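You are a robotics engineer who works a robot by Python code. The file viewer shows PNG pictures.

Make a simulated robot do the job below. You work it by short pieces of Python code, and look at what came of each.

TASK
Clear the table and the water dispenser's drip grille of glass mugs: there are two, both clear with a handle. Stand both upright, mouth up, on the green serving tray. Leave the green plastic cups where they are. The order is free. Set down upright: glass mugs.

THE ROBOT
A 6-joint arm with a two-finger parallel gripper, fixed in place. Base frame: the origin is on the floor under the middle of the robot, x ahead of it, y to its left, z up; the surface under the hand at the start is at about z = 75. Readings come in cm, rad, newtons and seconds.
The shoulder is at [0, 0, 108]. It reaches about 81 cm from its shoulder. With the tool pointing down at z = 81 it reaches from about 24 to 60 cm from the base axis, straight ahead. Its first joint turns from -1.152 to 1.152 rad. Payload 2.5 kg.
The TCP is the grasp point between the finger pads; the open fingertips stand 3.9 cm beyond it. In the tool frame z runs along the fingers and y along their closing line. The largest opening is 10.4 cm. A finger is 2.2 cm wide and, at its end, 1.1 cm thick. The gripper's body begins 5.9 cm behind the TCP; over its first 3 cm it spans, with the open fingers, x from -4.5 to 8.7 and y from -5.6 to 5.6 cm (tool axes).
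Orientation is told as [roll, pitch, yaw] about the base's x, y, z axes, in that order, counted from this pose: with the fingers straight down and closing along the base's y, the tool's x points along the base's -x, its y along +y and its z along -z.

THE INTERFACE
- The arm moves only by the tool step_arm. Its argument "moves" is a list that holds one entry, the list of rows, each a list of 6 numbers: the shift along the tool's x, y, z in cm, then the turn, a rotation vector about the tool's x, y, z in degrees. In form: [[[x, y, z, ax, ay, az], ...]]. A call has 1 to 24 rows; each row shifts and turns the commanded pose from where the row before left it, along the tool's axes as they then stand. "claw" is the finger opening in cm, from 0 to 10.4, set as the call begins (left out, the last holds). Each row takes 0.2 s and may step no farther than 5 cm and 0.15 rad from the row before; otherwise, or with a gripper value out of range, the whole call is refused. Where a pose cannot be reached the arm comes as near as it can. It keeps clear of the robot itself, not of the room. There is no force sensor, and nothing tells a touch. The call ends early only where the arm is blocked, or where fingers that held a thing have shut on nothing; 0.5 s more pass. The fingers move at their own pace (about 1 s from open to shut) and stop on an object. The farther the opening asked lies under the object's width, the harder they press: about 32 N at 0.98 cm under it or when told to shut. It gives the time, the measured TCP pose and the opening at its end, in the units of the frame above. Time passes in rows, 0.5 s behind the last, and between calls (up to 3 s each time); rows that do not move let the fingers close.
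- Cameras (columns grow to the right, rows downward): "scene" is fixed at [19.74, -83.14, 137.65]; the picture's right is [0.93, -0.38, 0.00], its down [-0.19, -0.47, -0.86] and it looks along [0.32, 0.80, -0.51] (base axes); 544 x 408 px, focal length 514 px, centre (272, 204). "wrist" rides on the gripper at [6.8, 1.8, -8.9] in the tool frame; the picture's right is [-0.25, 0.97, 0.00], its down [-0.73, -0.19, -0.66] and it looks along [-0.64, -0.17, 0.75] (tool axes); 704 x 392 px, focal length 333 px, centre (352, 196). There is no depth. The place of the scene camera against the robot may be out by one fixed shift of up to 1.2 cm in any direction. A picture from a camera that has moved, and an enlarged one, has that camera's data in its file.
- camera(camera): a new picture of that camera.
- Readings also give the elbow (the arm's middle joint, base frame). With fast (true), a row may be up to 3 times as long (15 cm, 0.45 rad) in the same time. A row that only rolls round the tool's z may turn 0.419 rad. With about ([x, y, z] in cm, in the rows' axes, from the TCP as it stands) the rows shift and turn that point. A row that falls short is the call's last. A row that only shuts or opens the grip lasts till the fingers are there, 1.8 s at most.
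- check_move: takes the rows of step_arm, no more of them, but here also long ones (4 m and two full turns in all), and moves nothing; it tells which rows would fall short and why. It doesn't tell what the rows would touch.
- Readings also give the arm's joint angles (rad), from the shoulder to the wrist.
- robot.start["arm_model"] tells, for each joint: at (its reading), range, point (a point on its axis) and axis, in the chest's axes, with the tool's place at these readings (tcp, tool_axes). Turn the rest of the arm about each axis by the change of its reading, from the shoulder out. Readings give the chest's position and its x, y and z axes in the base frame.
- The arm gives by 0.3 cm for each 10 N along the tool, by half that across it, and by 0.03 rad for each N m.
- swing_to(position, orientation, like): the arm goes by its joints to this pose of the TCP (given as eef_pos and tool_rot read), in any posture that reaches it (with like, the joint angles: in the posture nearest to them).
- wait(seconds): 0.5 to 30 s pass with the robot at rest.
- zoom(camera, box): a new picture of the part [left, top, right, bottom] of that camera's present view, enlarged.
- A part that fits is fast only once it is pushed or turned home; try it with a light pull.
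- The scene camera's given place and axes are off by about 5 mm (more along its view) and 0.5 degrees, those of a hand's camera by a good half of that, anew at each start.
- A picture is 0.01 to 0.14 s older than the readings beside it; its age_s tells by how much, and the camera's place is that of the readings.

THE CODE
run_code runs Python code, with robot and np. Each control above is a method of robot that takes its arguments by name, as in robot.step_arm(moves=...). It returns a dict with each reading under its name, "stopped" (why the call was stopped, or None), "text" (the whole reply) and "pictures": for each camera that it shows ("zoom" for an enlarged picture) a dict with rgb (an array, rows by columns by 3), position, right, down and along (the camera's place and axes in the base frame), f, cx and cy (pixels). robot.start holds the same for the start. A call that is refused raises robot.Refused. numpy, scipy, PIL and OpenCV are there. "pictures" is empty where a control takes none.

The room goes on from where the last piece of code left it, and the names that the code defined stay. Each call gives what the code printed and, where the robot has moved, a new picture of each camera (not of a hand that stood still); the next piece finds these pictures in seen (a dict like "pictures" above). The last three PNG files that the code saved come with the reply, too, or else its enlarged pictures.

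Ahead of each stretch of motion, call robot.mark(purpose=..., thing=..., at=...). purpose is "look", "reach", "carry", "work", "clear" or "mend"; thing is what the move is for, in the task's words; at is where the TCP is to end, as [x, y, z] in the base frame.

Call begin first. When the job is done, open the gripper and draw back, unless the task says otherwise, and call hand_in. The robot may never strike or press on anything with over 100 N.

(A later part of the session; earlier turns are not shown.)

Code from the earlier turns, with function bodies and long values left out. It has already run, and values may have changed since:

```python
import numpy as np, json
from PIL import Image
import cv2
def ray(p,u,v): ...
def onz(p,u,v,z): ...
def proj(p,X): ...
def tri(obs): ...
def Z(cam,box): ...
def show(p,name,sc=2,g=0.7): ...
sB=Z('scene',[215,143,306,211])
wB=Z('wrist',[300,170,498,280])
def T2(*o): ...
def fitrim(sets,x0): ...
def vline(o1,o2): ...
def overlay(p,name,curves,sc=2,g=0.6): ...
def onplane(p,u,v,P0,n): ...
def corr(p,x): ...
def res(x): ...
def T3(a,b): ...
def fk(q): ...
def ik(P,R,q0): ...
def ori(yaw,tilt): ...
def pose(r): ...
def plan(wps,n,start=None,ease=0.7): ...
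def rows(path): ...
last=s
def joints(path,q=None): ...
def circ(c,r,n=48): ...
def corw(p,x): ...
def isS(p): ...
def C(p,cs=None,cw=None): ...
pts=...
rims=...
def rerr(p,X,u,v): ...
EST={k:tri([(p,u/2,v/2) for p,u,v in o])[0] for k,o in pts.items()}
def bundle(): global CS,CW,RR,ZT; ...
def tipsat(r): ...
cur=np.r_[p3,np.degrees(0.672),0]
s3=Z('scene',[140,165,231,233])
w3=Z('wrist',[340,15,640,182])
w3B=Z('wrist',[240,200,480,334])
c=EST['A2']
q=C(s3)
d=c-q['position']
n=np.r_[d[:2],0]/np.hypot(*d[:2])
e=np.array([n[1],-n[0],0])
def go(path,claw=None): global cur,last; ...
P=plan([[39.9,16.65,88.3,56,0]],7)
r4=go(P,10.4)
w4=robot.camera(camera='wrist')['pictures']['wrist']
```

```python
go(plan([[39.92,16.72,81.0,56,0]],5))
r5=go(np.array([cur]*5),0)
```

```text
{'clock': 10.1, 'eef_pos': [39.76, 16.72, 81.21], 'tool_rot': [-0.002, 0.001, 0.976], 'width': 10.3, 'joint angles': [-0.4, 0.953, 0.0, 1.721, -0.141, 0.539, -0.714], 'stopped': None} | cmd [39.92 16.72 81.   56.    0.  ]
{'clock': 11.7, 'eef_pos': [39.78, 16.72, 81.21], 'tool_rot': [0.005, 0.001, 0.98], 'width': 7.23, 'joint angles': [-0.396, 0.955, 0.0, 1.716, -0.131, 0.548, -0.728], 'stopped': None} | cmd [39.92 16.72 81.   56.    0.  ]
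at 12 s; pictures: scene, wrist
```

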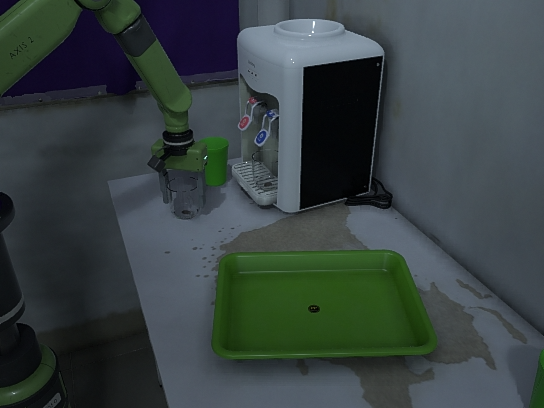

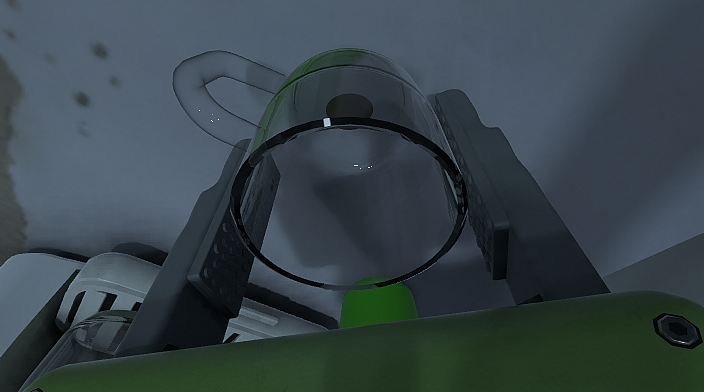

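```python
W5=seen['wrist']; p5,R5=pose(r5)
s5=Z('scene',[140,165,231,233])
robot.mark(purpose='carry',thing='glass mug from the table, to the green serving tray',at=[46.2,-23.5,81.2])
r6=go(plan([[39.92,16.72,82.6,56,0]],4))
W6=robot.camera(camera='wrist')['pictures']['wrist']
s6=Z('scene',[140,165,231,233])
def side(ps,name,g=0.6,ax=1,sc=1.4):
    im=np.concatenate([(255*(p['rgb']/255.)**g).astype(np.uint8) for p in ps],ax)
    Image.fromarray(cv2.resize(im,None,fx=sc,fy=sc,interpolation=cv2.INTER_CUBIC)).save(name)
def blend(a,b,name):
    ga=(255*(a['rgb'].mean(2)/255.)**0.6).astype(np.uint8); gb=(255*(b['rgb'].mean(2)/255.)**0.6).astype(np.uint8)
    Image.fromarray(cv2.resize(np.dstack([ga,gb,gb]),None,fx=2,fy=2,interpolation=cv2.INTER_CUBIC)).save(name)
side([s5,s6],'s56.png'); blend(W5,W6,'w56.png')
```

```text
{'clock': 13.0, 'eef_pos': [39.87, 16.71, 82.72], 'tool_rot': [0.003, 0.001, 0.98], 'width': 7.23, 'joint angles': [-0.396, 0.916, 0.0, 1.723, -0.145, 0.586, -0.737], 'stopped': None} | cmd [39.92 16.72 82.6  56.    0.  ]
at 13 s; pictures: scene, wrist, s56.png, w56.png
```

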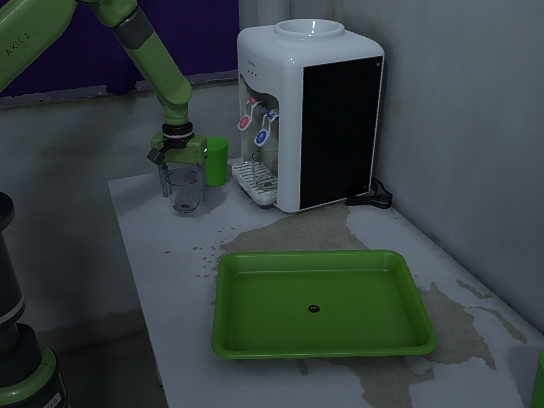

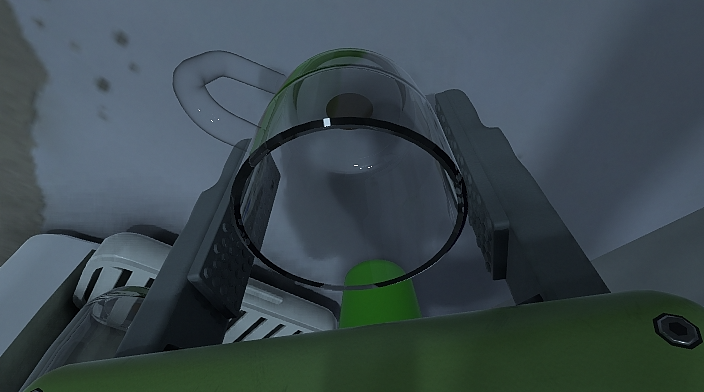

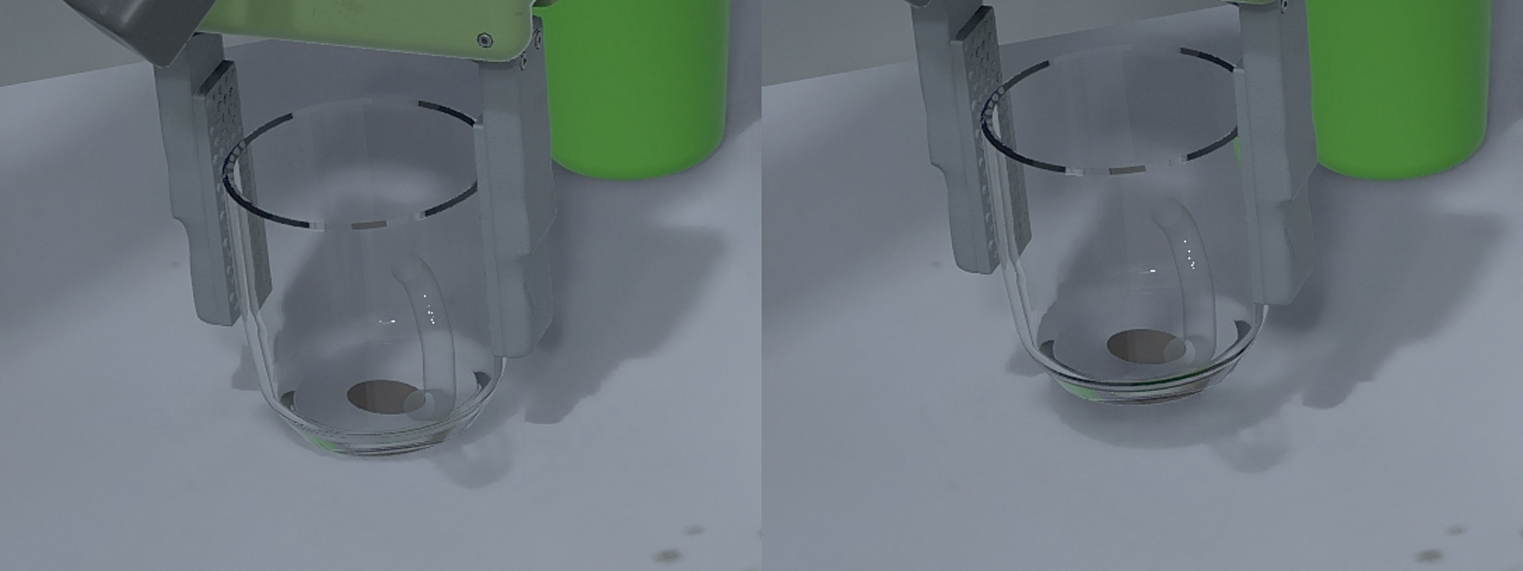

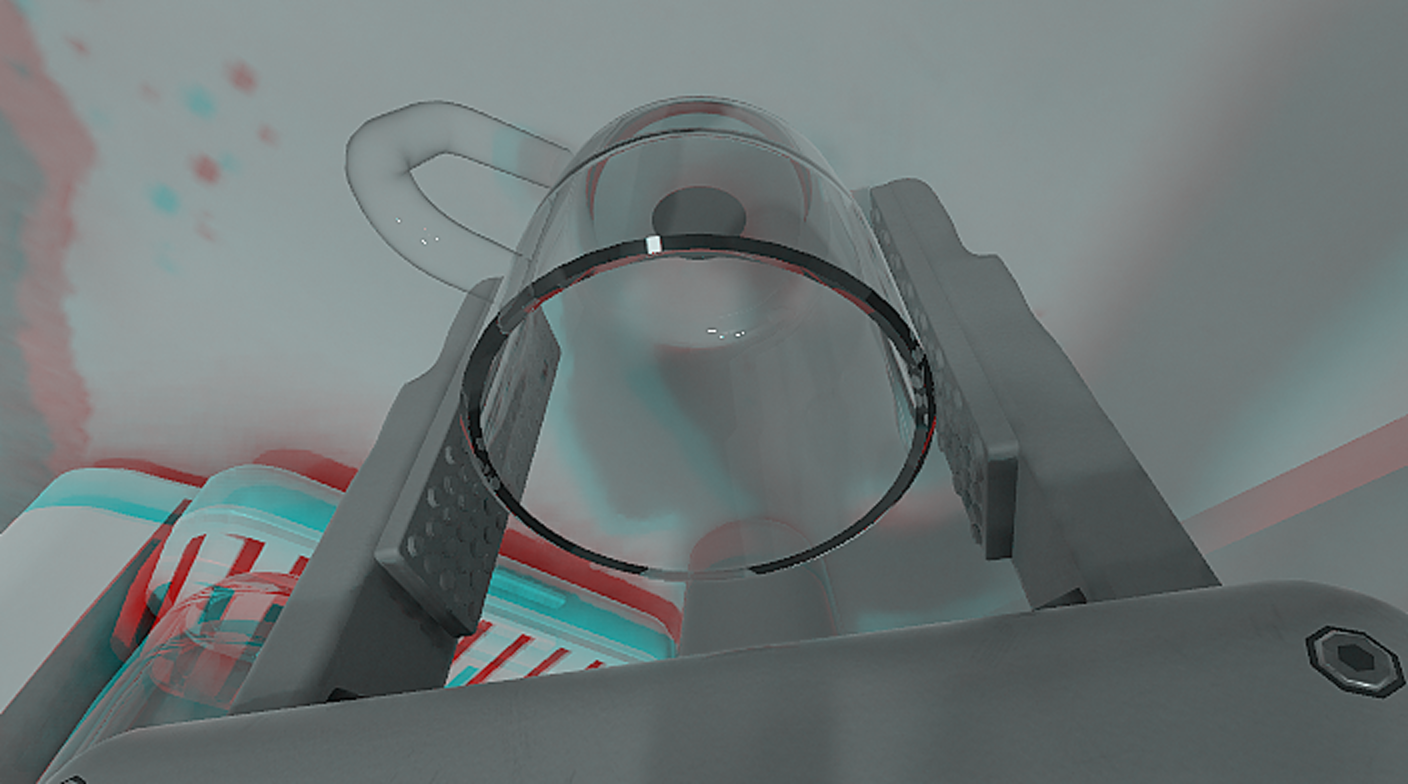

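```python
P=plan([[40.6,13,85.6,50,0],[43,-1,87,25,0],[45.8,-19.5,86.3,-8,0],[46.3,-23.4,82.3,-15,0]],20,ease=0.9)
print(P)
r7=go(P)
W7=robot.camera(camera='wrist')['pictures']['wrist']; p7,R7=pose(r7)
blend(W6,W7,'w67.png')
relA=R5.T@(EST['A2']-p5)
s7=Z('scene',[200,230,360,350]); overlay(C(s7),'s7.png',[circ(p7+R7@relA,RR),circ(p7+R7@relA-[0,0,7.6],2.6)])
```

```text
[[ 39.92  16.72  82.6   56.     0.  ]
 [ 39.99  16.34  83.    55.4    0.  ]
 [ 40.14  15.54  83.84  54.14   0.  ]
 [ 40.36  14.34  84.93  52.21   0.  ]
 [ 40.65  12.73  85.66  49.54   0.  ]
 [ 41.01  10.69  86.05  46.04   0.  ]
 [ 41.44   8.26  86.42  41.74   0.  ]
 [ 41.91   5.51  86.71  36.78   0.  ]
 [ 42.42   2.54  86.91  31.38   0.  ]
 [ 42.92  -0.52  87.    25.87   0.  ]
 [ 43.42  -3.62  86.99  20.33   0.  ]
 [ 43.92  -6.82  86.95  14.61   0.  ]
 [ 44.41  -9.99  86.87   8.98   0.  ]
 [ 44.86 -12.97  86.76   3.66   0.  ]
 [ 45.26 -15.66  86.61  -1.13   0.  ]
 [ 45.59 -17.97  86.44  -5.26   0.  ]
 [ 45.85 -19.85  86.22  -8.63   0.  ]
 [ 46.04 -21.3   85.14 -11.22   0.  ]
 [ 46.17 -22.36  83.77 -13.13   0.  ]
 [ 46.26 -23.06  82.77 -14.39   0.  ]
 [ 46.3  -23.4   82.3  -15.     0.  ]]
{'clock': 17.4, 'eef_pos': [46.43, -23.31, 82.17], 'tool_rot': [-0.003, 0.003, -0.26], 'width': 7.23, 'joint angles': [0.463, 1.11, 0.0, 1.244, -0.248, 0.918, -0.442], 'stopped': None} | cmd [ 46.3 -23.4  82.3 -15.    0. ]
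at 17 s; pictures: scene, wrist, w67.png, s7.png
```

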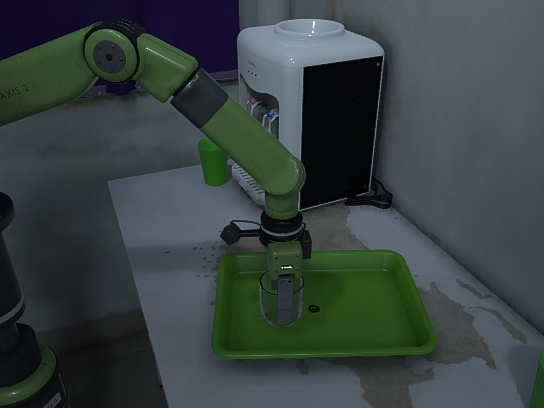

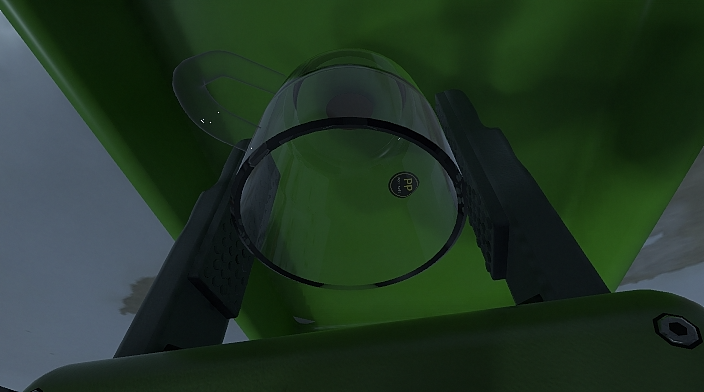

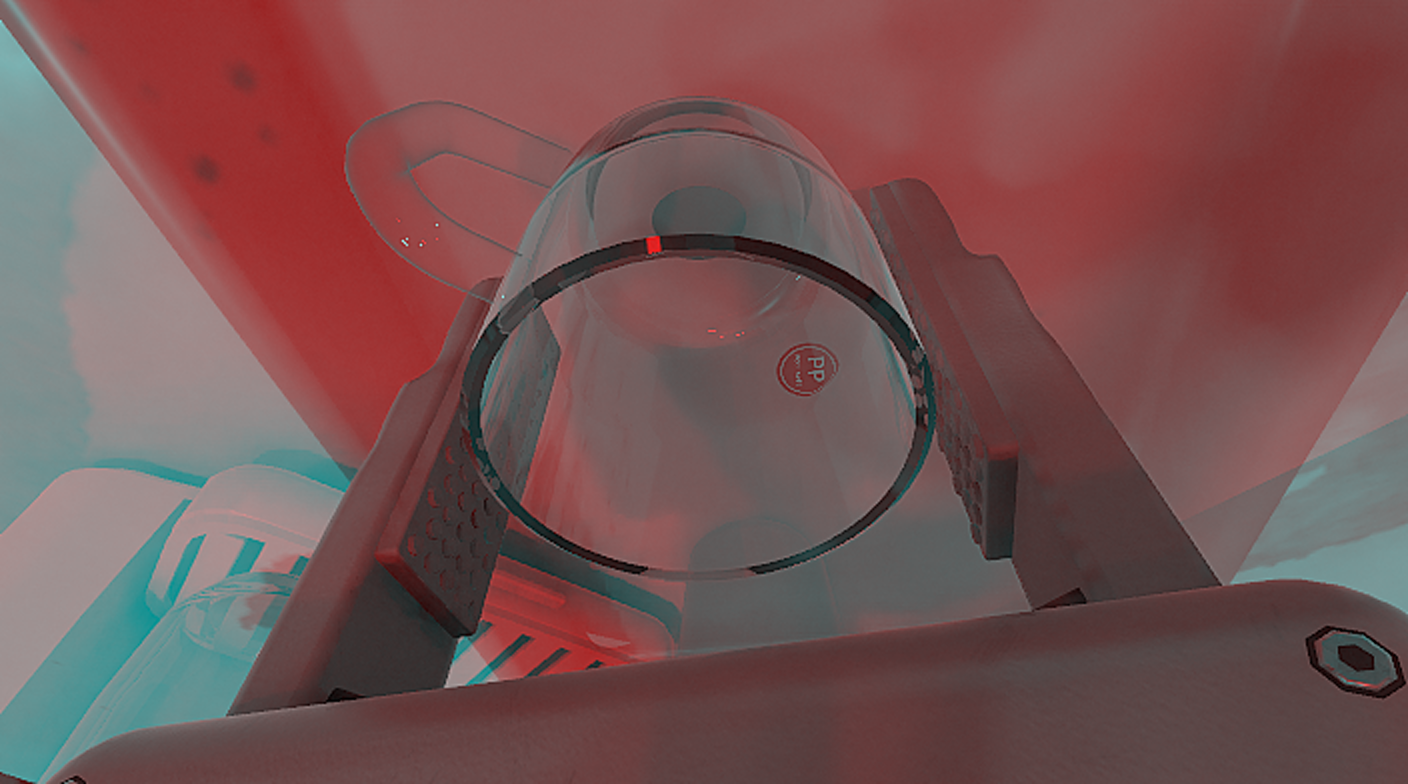

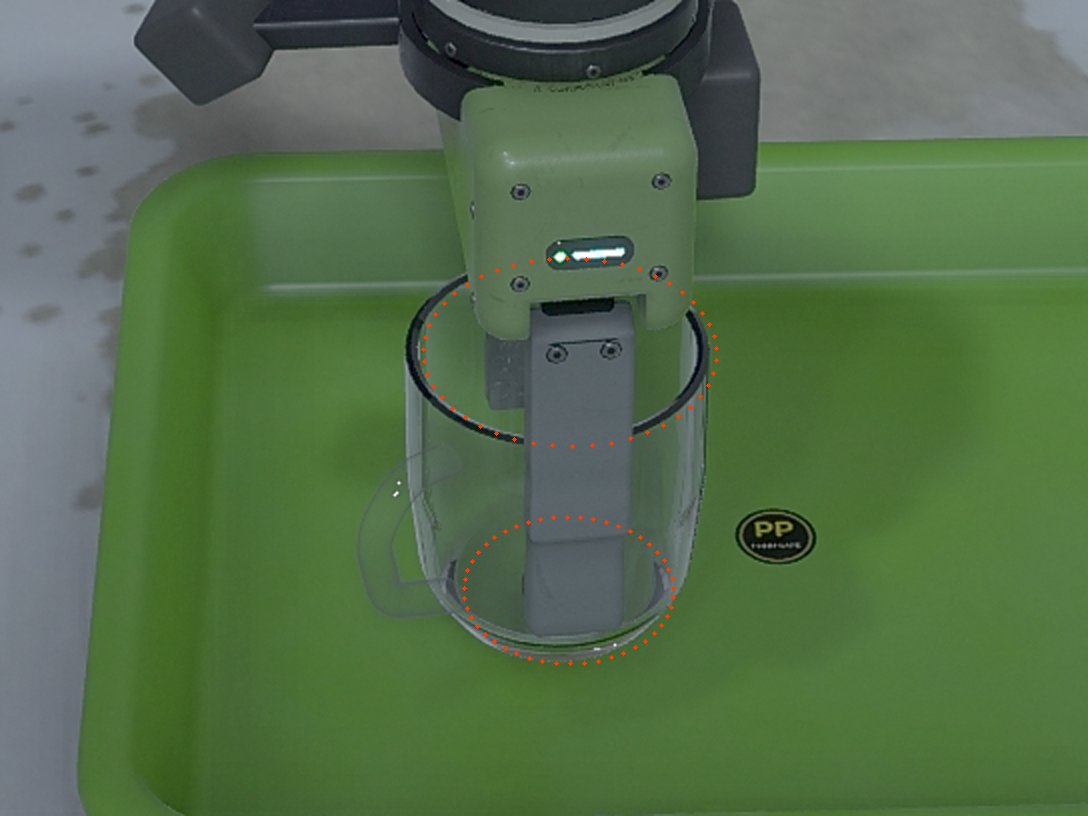

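```python
r8=go(plan([[46.3,-23.4,81.38,-15,0]],3))
robot.mark(purpose='clear',thing='glass mug on the green serving tray',at=[46.3,-23.4,89])
r9=go(np.array([cur]*3),9.6)
c=EST['B']; ph=np.radians(172.5); e=np.array([np.cos(ph),np.sin(ph),0]); n=np.array([-e[1],e[0],0])
prof=[]
for uv in [(440,222),(400,220),(350,236),(315,275),(305,320),(320,385),(360,428),(410,448),(455,463),(440,265),(390,262),(355,290),(347,325),(365,380),(410,405),(450,415)]:
    X=onplane(C(sB),uv[0]/2,uv[1]/2,c,n)-c; prof.append((X@e,X[2]))
prof=np.array(prof); print(prof.T)
def handle(c,ph):
    e=np.array([np.cos(np.radians(ph)),np.sin(np.radians(ph)),0]); return c+prof[:,:1]*e+prof[:,1:]*np.array([0,0,1])
for z in (81.5,82.5,83.5):
    X=onz(C(wB),610/2,133/2,z); d=(X-c)[:2]; print(z,X,np.hypot(*d),np.degrees(np.arctan2(d[1],d[0])))
overlay(C(w3B),'o1.png',[handle(c,172.5)]); overlay(C(wB),'o2.png',[handle(c,172.5),circ(c,RR)]); overlay(C(W5),'o3.png',[handle(EST['A2'],-85)])
```

```text
{'clock': 18.2, 'eef_pos': [46.23, -23.33, 81.38], 'tool_rot': [-0.003, 0.001, -0.258], 'width': 7.23, 'joint angles': [0.466, 1.129, 0.0, 1.237, -0.243, 0.906, -0.44], 'stopped': None} | cmd [ 46.3  -23.4   81.38 -15.     0.  ]
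{'clock': 19.2, 'eef_pos': [46.23, -23.46, 81.34], 'tool_rot': [0.003, 0.003, -0.26], 'width': 9.58, 'joint angles': [0.469, 1.129, 0.0, 1.236, -0.236, 0.906, -0.452], 'stopped': None} | cmd [ 46.3  -23.4   81.38 -15.     0.  ]
[[ 3.7   4.47  5.43  6.13  6.36  6.13  5.38  4.42  3.55  3.72  4.69  5.38
   5.56  5.25  4.39  3.62]
 [-0.8  -0.66 -0.87 -1.59 -2.5  -3.92 -4.95 -5.52 -5.98 -1.7  -1.51 -2.01
  -2.72 -3.94 -4.59 -4.92]]
81.5 [53.78 15.91 81.5 ] 5.462085854511245 171.36040286865827
82.5 [52.96 15.99 82.5 ] 6.283741852972454 171.78691132720263
83.5 [52.14 16.07 83.5 ] 7.105665514410642 172.1147647860188
at 19 s; pictures: scene, wrist, o1.png, o2.png, o3.png
```

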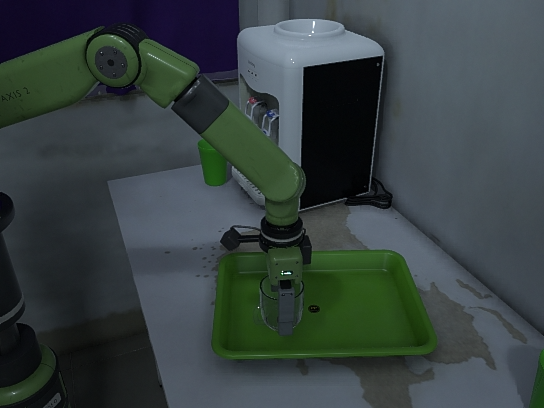

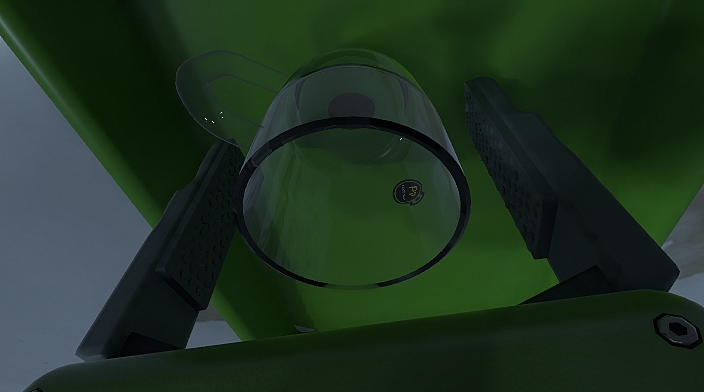

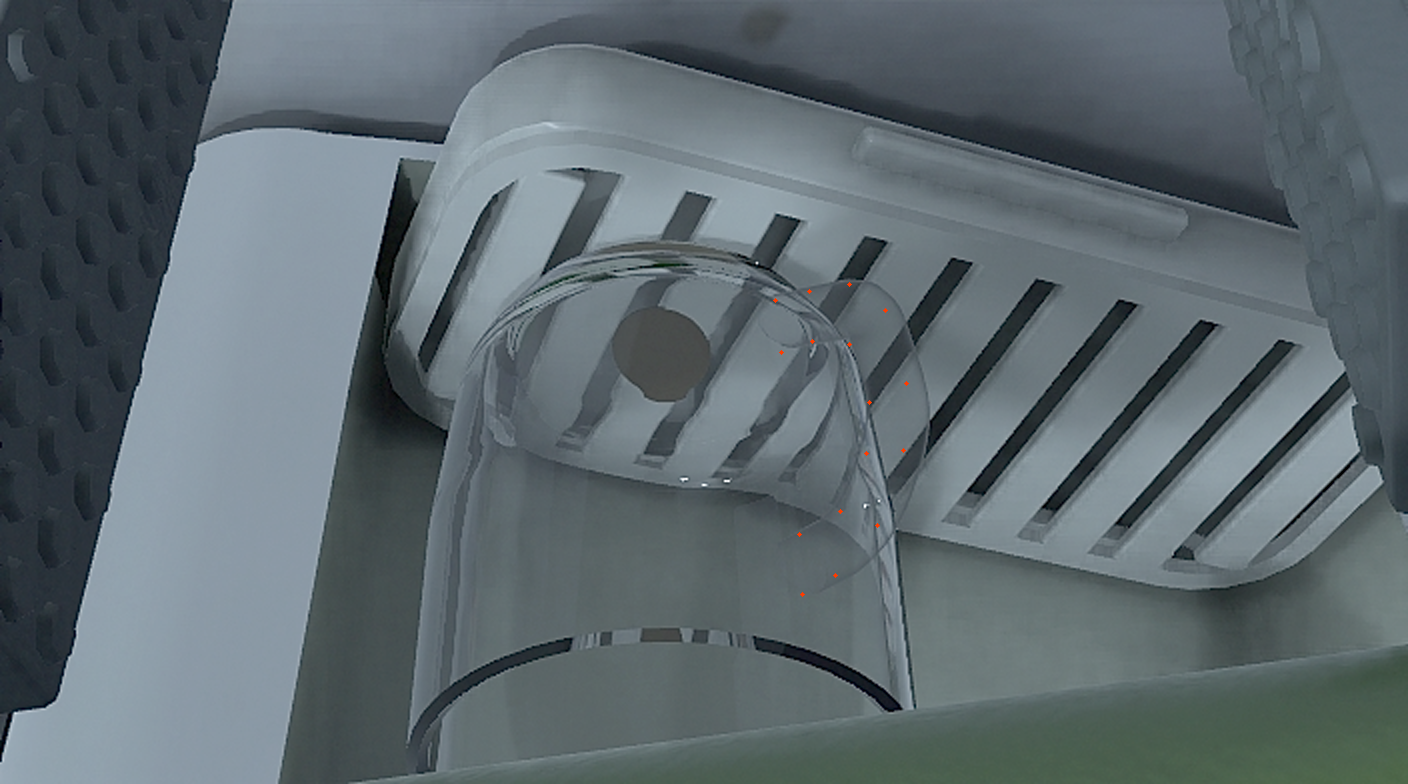

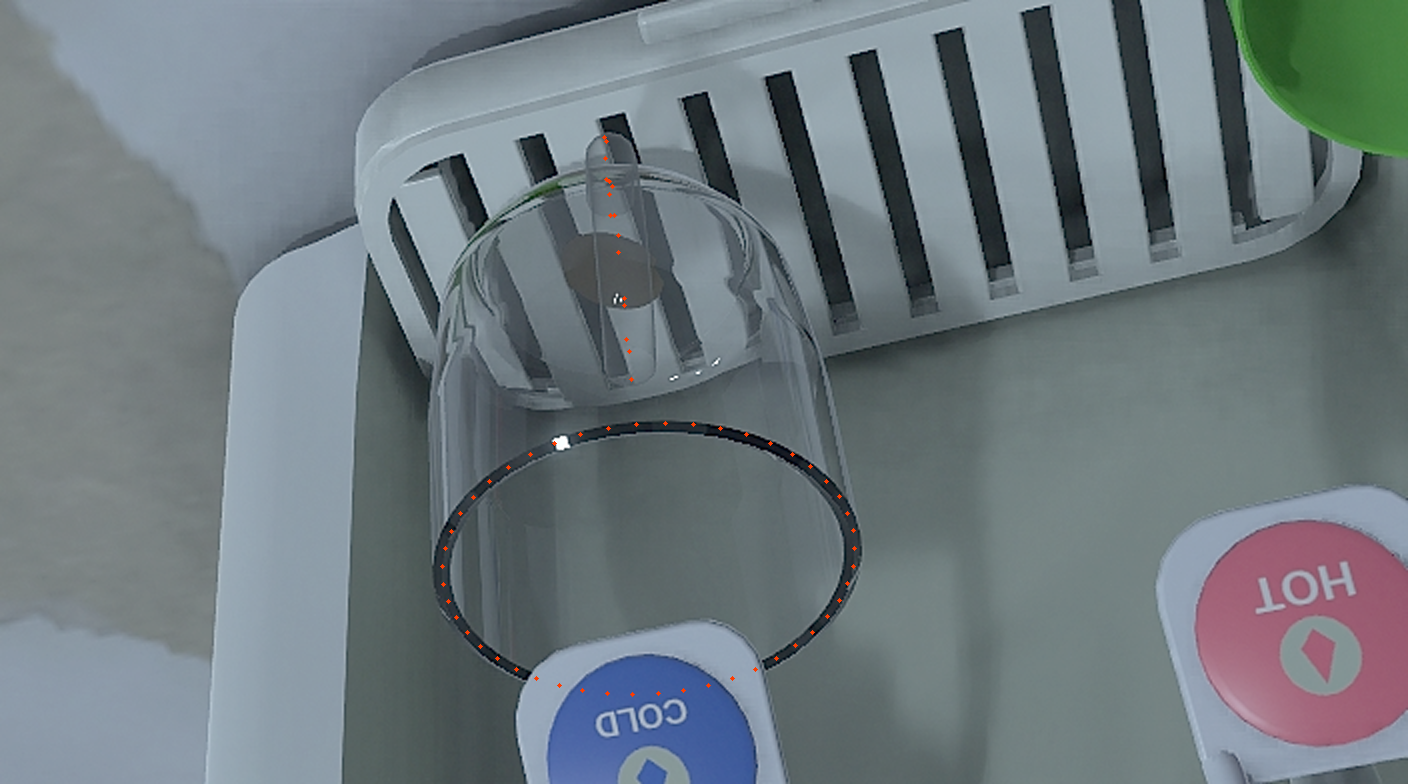

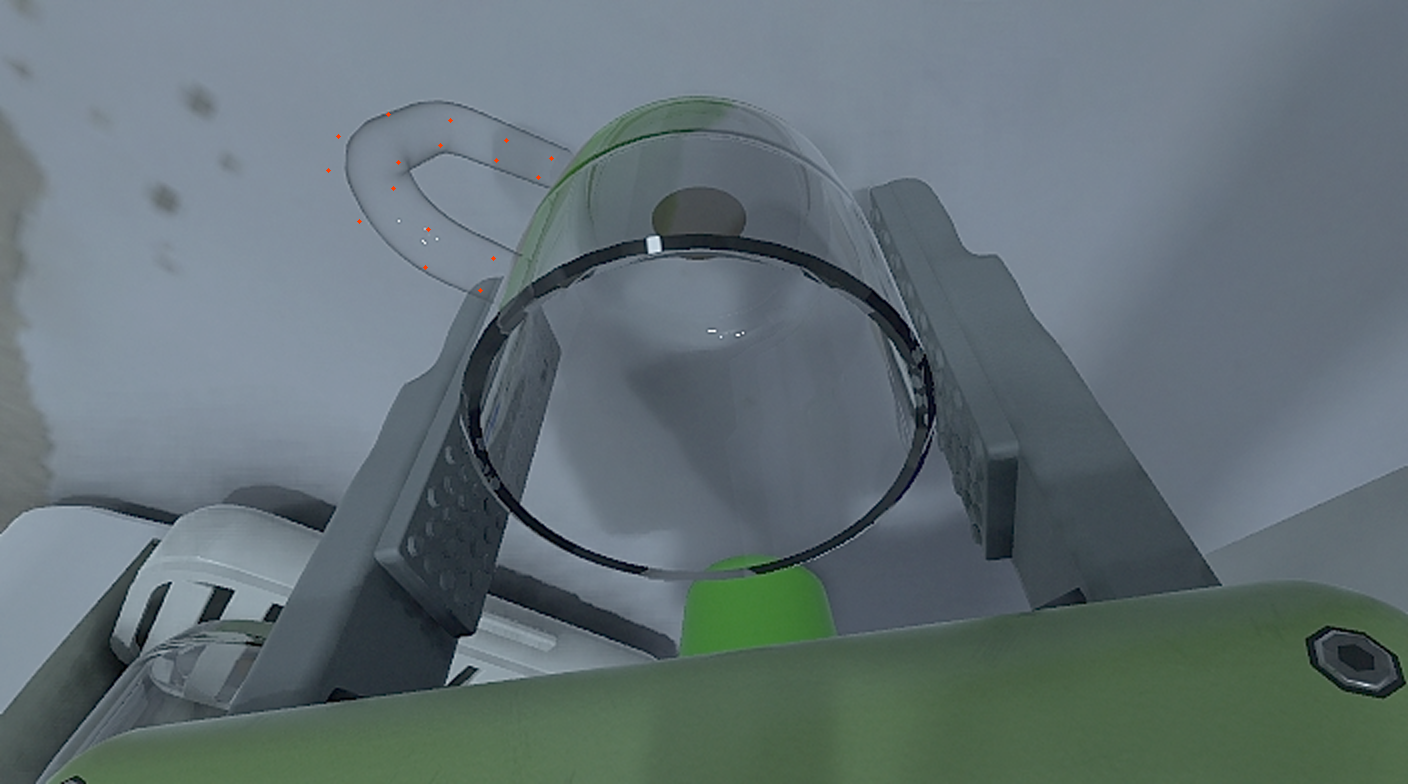

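```python
cB=EST['B'].copy(); PH=171.7
def atB(r,z,tilt=30): 
    e=np.array([np.cos(np.radians(PH)),np.sin(np.radians(PH))]); return [*(cB[:2]+r*e),z,PH-180,tilt]
P1=plan([[46.3,-23.4,88.5,-15,0]],4)
P2=plan([[46,-15,91,-14,4],[46,8,90,-9,24],atB(11,87)],16,start=P1[-1])
joints(P2)
print(robot.check_move(moves=[rows(P1)+rows(P2)])['text'])
go(P1)
robot.mark(purpose='reach',thing='glass mug on the drip grille, by its handle',at=[round(float(x),1) for x in atB(6.4,83.6)[:3]])
r10=go(P2,3.6)
```

```text
[ 46.3 -23.4  88.5 -15.    0. ] [ 0.47  0.99  0.    1.26 -0.28  1.05 -0.49] 0.0
[ 46.25 -22.34  88.93 -14.9    0.41] [ 0.45  0.96  0.    1.3  -0.27  1.03 -0.47] 0.0
[ 46.17 -20.7   89.6  -14.73   1.09] [ 0.42  0.92  0.    1.36 -0.26  0.99 -0.43] 0.0
[ 46.08 -18.56  90.38 -14.48   2.08] [ 0.38  0.87  0.    1.43 -0.24  0.94 -0.38] 0.0
[ 46.01 -16.    90.94 -14.14   3.42] [ 0.34  0.82  0.    1.51 -0.22  0.87 -0.32] 0.0
[ 46.   -13.09  90.99 -13.68   5.22] [ 0.28  0.79  0.    1.59 -0.2   0.78 -0.25] 0.0
[ 46.    -9.9   90.95 -13.01   7.67] [ 0.21  0.75  0.    1.68 -0.18  0.67 -0.15] 0.0
[ 46.    -6.51  90.86 -12.19  10.65] [ 0.13  0.72  0.    1.76 -0.17  0.55 -0.04] 0.0
[ 46.    -3.03  90.73 -11.28  13.96] [ 0.05  0.7   0.    1.83 -0.21  0.43  0.12] 0.0
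[ 46.     0.43  90.55 -10.41  17.31] [-0.04  0.69  0.    1.88 -0.32  0.32  0.36] 0.0
[46.    3.76 90.34 -9.67 20.45] [-0.13  0.69  0.    1.92 -0.56  0.25  0.7 ] 0.0
[46.    6.88 90.1  -9.14 23.13] [-0.21  0.7   0.    1.94 -0.9   0.22  1.12] 0.0
[46.13  9.69 89.73 -8.82 25.25] [-0.29  0.72  0.    1.93 -1.18  0.24  1.46] 0.0
[46.7  12.13 88.97 -8.59 26.98] [-0.35  0.76  0.    1.9  -1.34  0.26  1.65] 0.0
[47.38 14.15 88.14 -8.43 28.35] [-0.39  0.8   0.    1.85 -1.43  0.29  1.76] 0.0
[47.94 15.69 87.45 -8.34 29.36] [-0.43  0.84  0.    1.81 -1.46  0.32  1.81] 0.0
[48.3  16.68 87.   -8.3  30.  ] [-0.45  0.86  0.    1.78 -1.48  0.33  1.83] 0.0
max step 3.480155595515257 0.06050149534347946
every row is in reach
{'clock': 20.4, 'eef_pos': [46.24, -23.48, 88.63], 'tool_rot': [0.002, 0.001, -0.26], 'width': 9.58, 'joint angles': [0.471, 0.986, 0.0, 1.253, -0.281, 1.058, -0.497], 'stopped': None} | cmd [ 46.3 -23.4  88.5 -15.    0. ]
{'clock': 24.0, 'eef_pos': [48.3, 16.75, 87.28], 'tool_rot': [0.0, -0.525, -0.146], 'width': 3.58, 'joint angles': [-0.449, 0.855, 0.0, 1.787, -1.477, 0.333, 1.831], 'stopped': None} | cmd [48.3  16.68 87.   -8.3  30.  ]
at 24 s; pictures: scene, wrist
```

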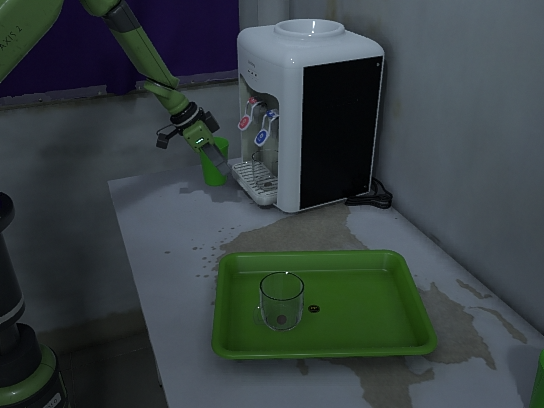

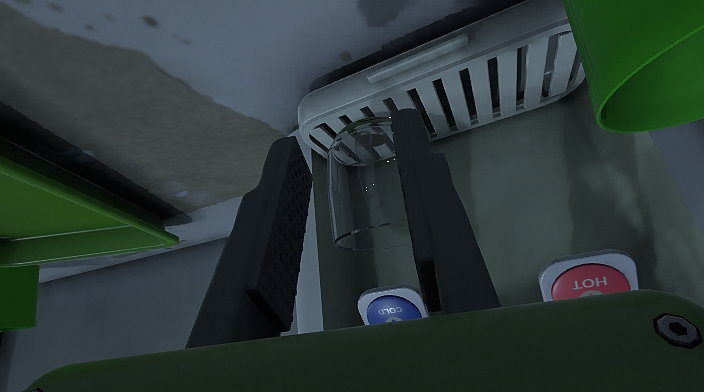

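```python
p10,R10=pose(r10)
def tipsL(r,L):
    p,R=pose(r); w=r['width']/2
    return p+np.array([[a,b,L] for a in(-1.07,1.07) for b in(-w,w)])@R.T
w10=Z('wrist',[230,95,520,257]); overlay(C(w10),'w10.png',[handle(cB,PH),circ(cB,RR),tipsL(r10,3.9),tipsL(r10,3.0)],g=0.5)
s10=Z('scene',[180,110,300,200]); overlay(C(s10),'s10.png',[handle(cB,PH),circ(cB,RR),tipsL(r10,3.9),tipsL(r10,3.0)])
```

```text
at 24 s; pictures: w10.png, s10.png
```

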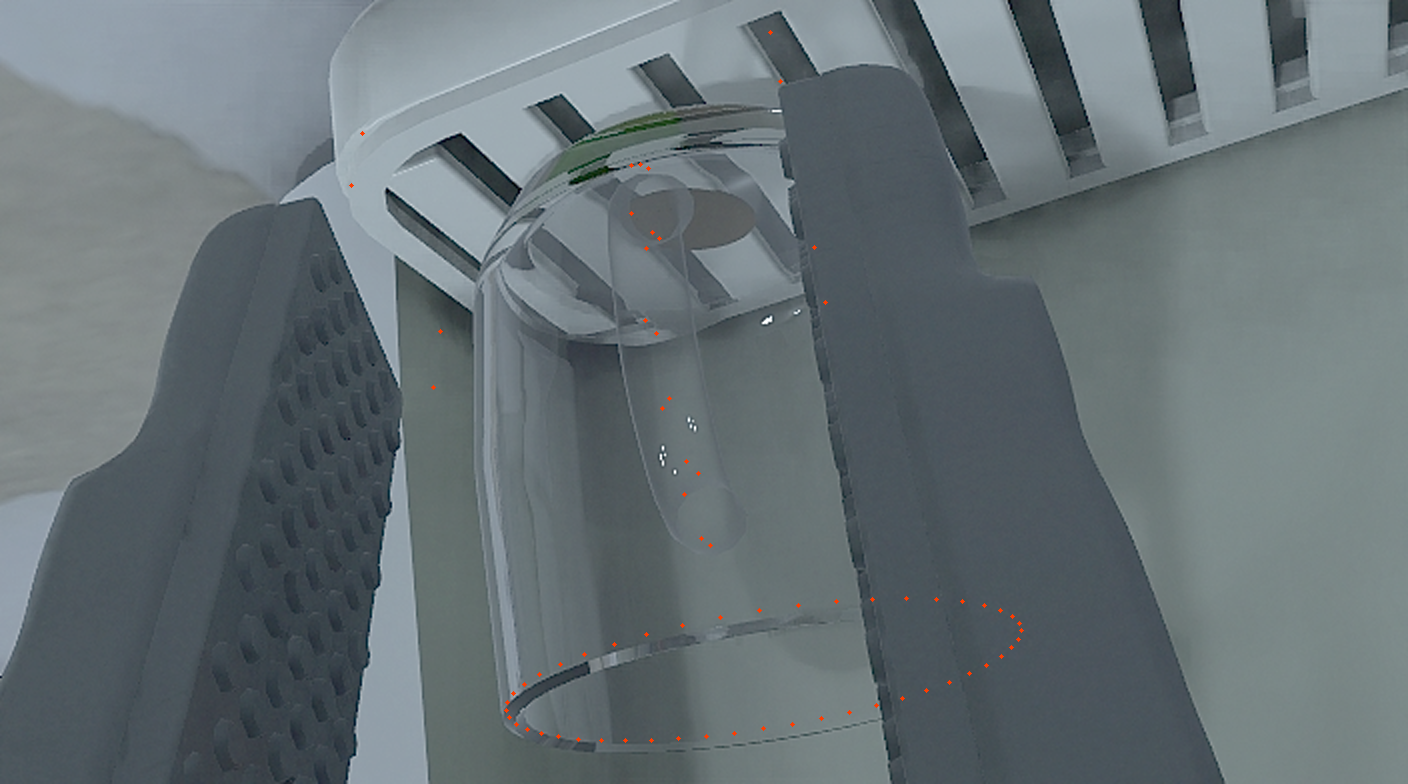

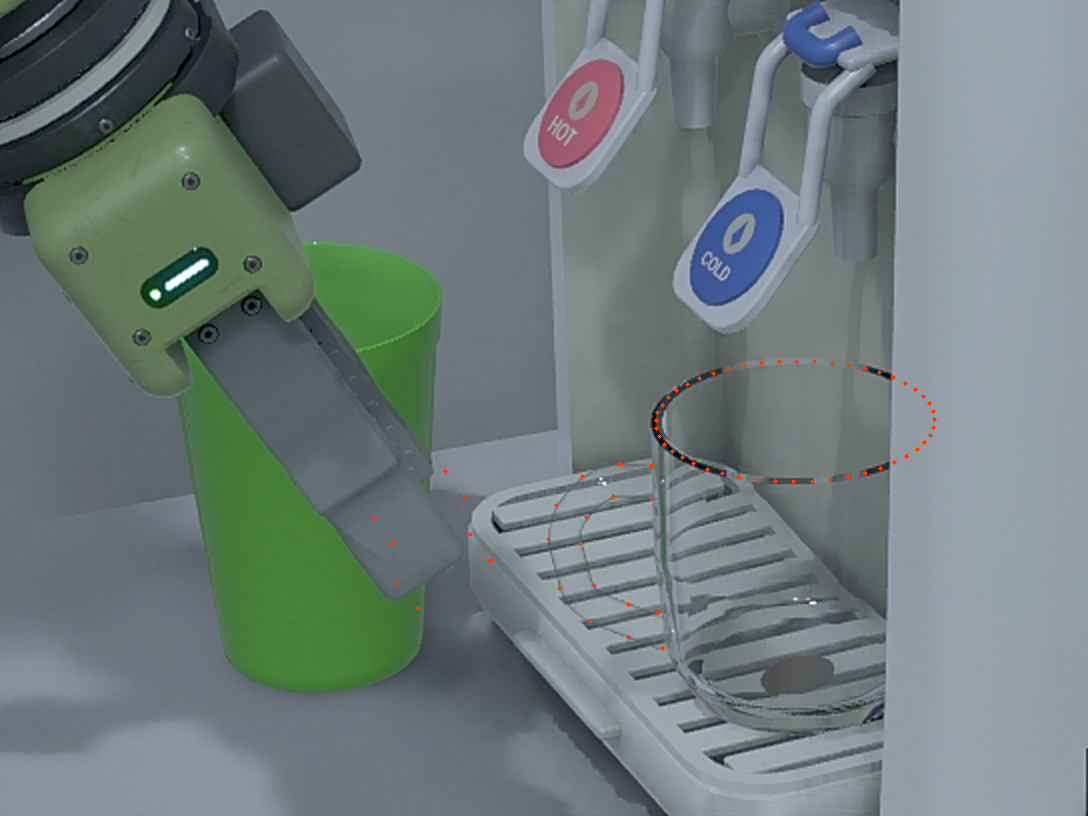

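```python
q=C(w10)
for uv,x in [((318,198),1.07),((402,398),-1.07),((778,86),1.07)]:
    print('tip',R10.T@(onplane(q,uv[0]/2,uv[1]/2,p10+R10[:,0]*x,R10[:,0])-p10))
e=np.array([np.cos(np.radians(PH)),np.sin(np.radians(PH)),0])
for uv,r in [((660,207),3.55),((711,518),3.65),((657,330),5.95),((668,400),5.9)]:
    X=onplane(q,uv[0]/2,uv[1]/2,cB+r*e,e); print('handle',X,R10.T@(X-p10))
print('axis',R10.T@(cB-p10))
rims['B'].append((w10,[(511,715),(540,687),(588,667),(690,637),(770,625),(850,616),(545,742),(595,747),(700,745),(800,733),(875,717)]))
pts['s0'].append((w10,461,133));pts['s3'].append((w10,780,11))
bundle()
```

```text
tip [ 1.07 -2.06  2.92]
tip [-1.07 -2.08  2.94]
tip [1.07 1.77 2.93]
handle [55.68 15.67 81.05] [-3.33  0.01  9.12]
handle [55.58 15.68 85.29] [-5.37  0.    5.41]
handle [53.3  16.01 83.88] [-2.67 -0.    5.48]
handle [53.35 15.99 84.68] [-3.11 -0.01  4.81]
axis [-9.1  -0.06  6.25]
[ 0.95  0.46 -1.15 -0.04  0.23 -0.01] [ 0.08 -0.11 -0.1   0.47  0.01  0.14] 3.4739776641922395 75.09259255485539 2.3352991633267512 0.45780432985574193
cold [57.67 14.92 91.96]
hot [57.05 24.48 91.99]
logo [ 52.58 -22.93  75.32]
s0 [55.73 12.95 78.97]
s3 [55.44 17.55 78.97]
s7 [55.01 23.67 79.03]
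t0 [55.05 15.24 75.1 ]
t1 [44.68  6.88 75.09]
t2 [45.65  7.77 75.09]
stA [39.91 16.37 75.41]
A [39.91 16.36 82.64]
B [59.11 15.05 86.66]
A2 [39.88 16.57 82.67]
at 24 s; pictures: none, as the robot has not moved
```

```python
cB=EST['B'].copy()
r11=go(plan([[52.95,16.07,83.2,-8.3,30]],6))
s11=Z('scene',[205,120,305,195]); overlay(C(s11),'s11.png',[handle(cB,PH),tipsL(r11,2.9)])
w11=Z('wrist',[210,95,540,280]); overlay(C(w11),'w11.png',[handle(cB,PH),circ(cB,RR)],g=0.5)
```

```text
{'clock': 25.7, 'eef_pos': [52.84, 15.97, 83.22], 'tool_rot': [0.002, -0.525, -0.146], 'width': 3.58, 'joint angles': [-0.391, 1.021, 0.0, 1.571, -1.326, 0.314, 1.634], 'stopped': None} | cmd [52.95 16.07 83.2  -8.3  30.  ]
at 26 s; pictures: scene, wrist, s11.png, w11.png
```

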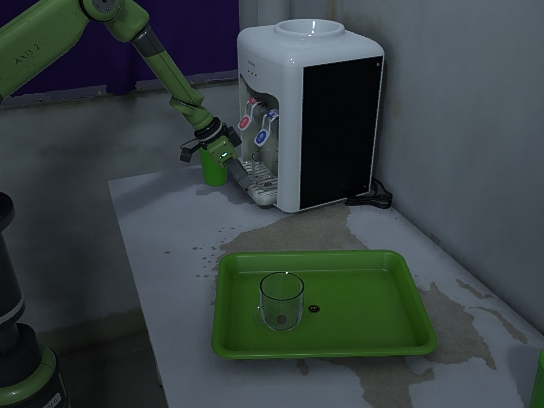

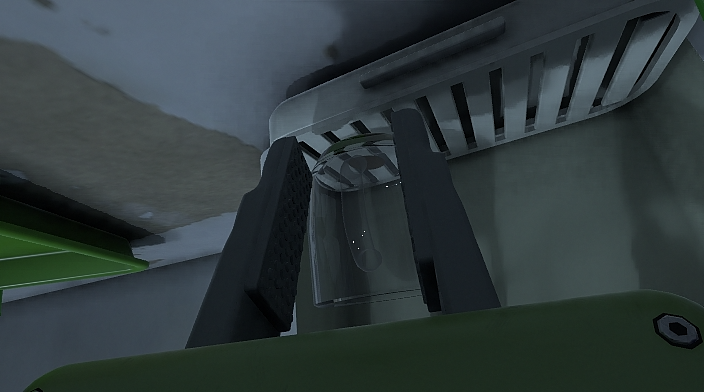

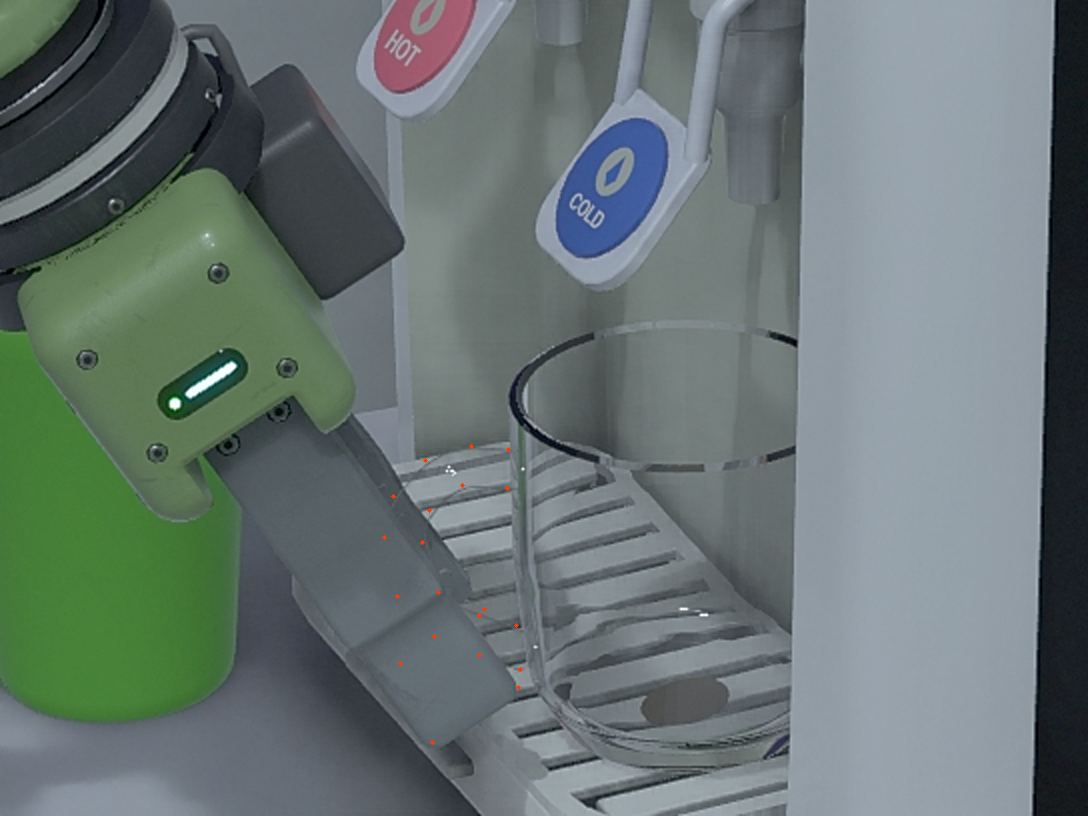

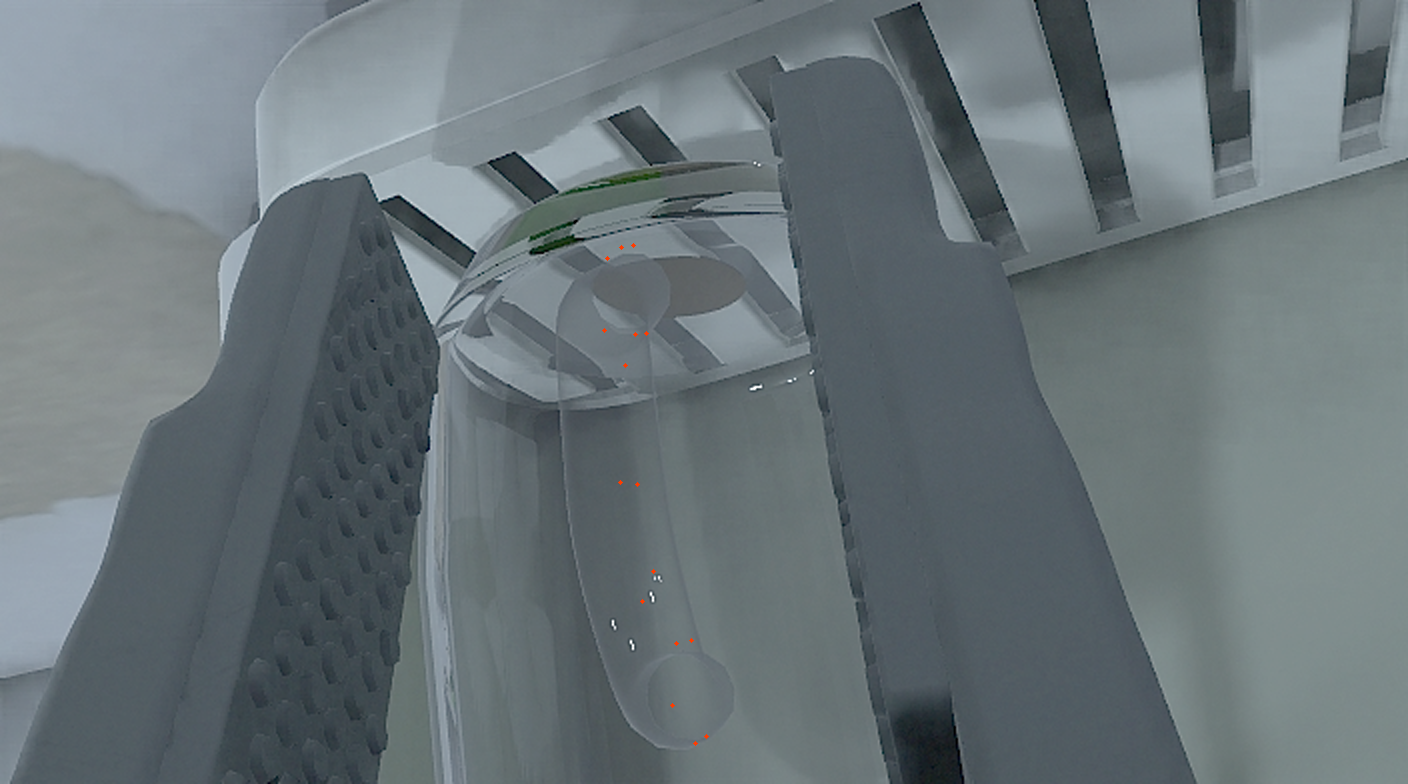

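```python
r12=go(np.array([cur]*5),0)
p12,R12=pose(r12)
s12=Z('scene',[205,120,305,195]); overlay(C(s12),'s12.png',[handle(cB,PH),circ(cB,RR)])
W12=robot.camera(camera='wrist')['pictures']['wrist']
```

```text
{'clock': 27.3, 'eef_pos': [52.84, 15.96, 83.2], 'tool_rot': [0.002, -0.526, -0.147], 'width': 0.83, 'joint angles': [-0.391, 1.021, 0.0, 1.569, -1.325, 0.314, 1.632], 'stopped': None} | cmd [52.95 16.07 83.2  -8.3  30.  ]
at 27 s; pictures: scene, wrist, s12.png
```

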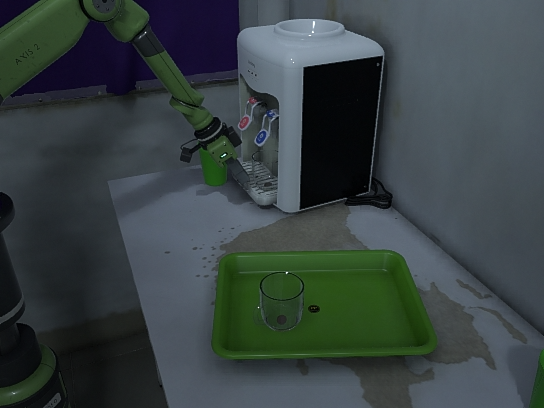

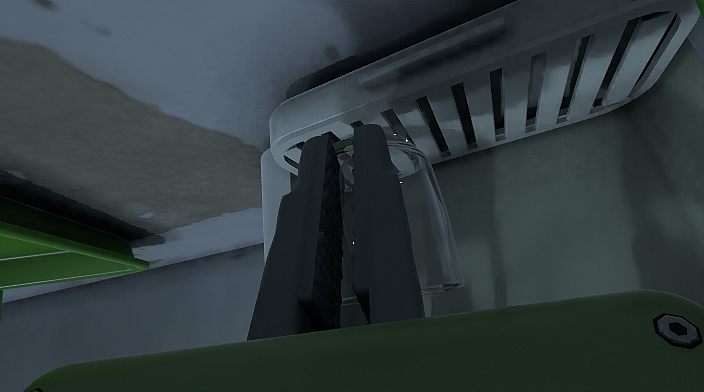

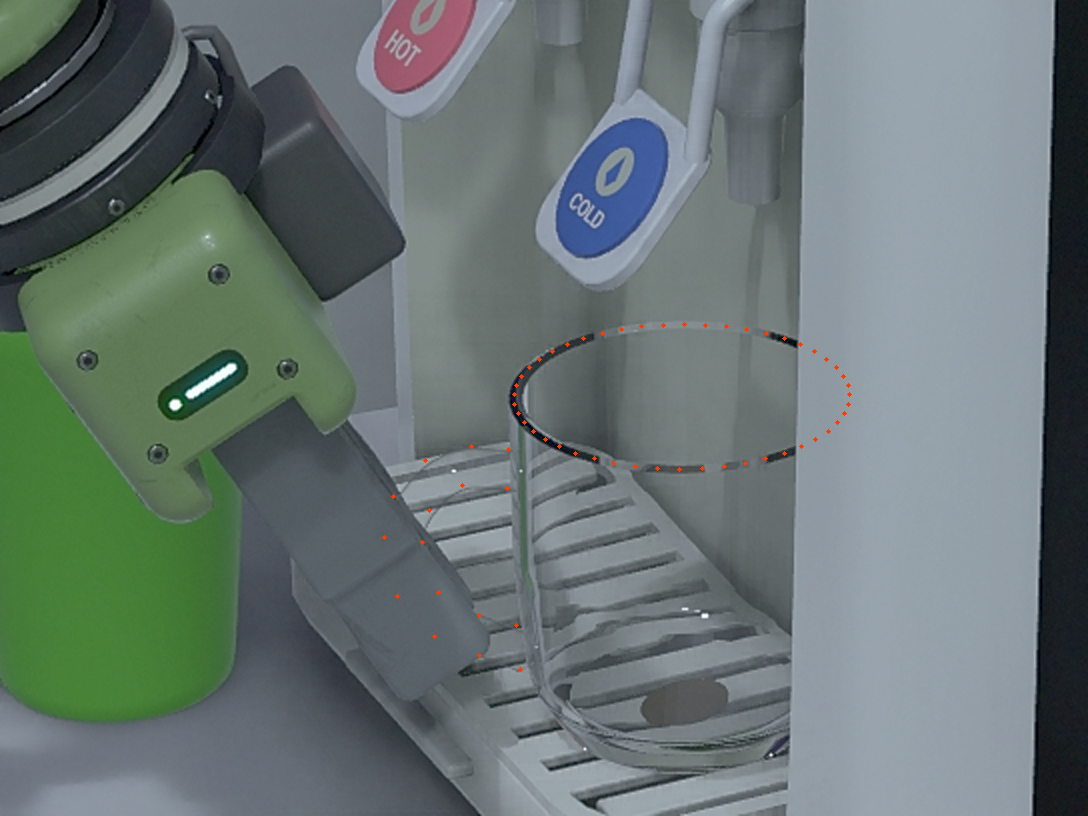

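```python
robot.mark(purpose='carry',thing='glass mug from the drip grille, to the green serving tray',at=[53.3,-18.3,79.5])
r13=go(plan([[52.75,16.1,84.3,-8.3,30]],4))
p13,R13=pose(r13)
def held(r,X): p,R=pose(r); return p+(X-p12)@R12@R.T
s13=Z('scene',[205,120,305,195]); overlay(C(s13),'s13.png',[held(r13,handle(cB,PH)),held(r13,circ(cB,RR))])
W13=robot.camera(camera='wrist')['pictures']['wrist']; blend(W12,W13,'w1213.png')
```

```text
{'clock': 28.5, 'eef_pos': [52.69, 16.12, 84.35], 'tool_rot': [0.003, -0.521, -0.147], 'width': 0.83, 'joint angles': [-0.394, 0.99, 0.0, 1.587, -1.267, 0.321, 1.573], 'stopped': None} | cmd [52.75 16.1  84.3  -8.3  30.  ]
at 29 s; pictures: scene, wrist, s13.png, w1213.png
```

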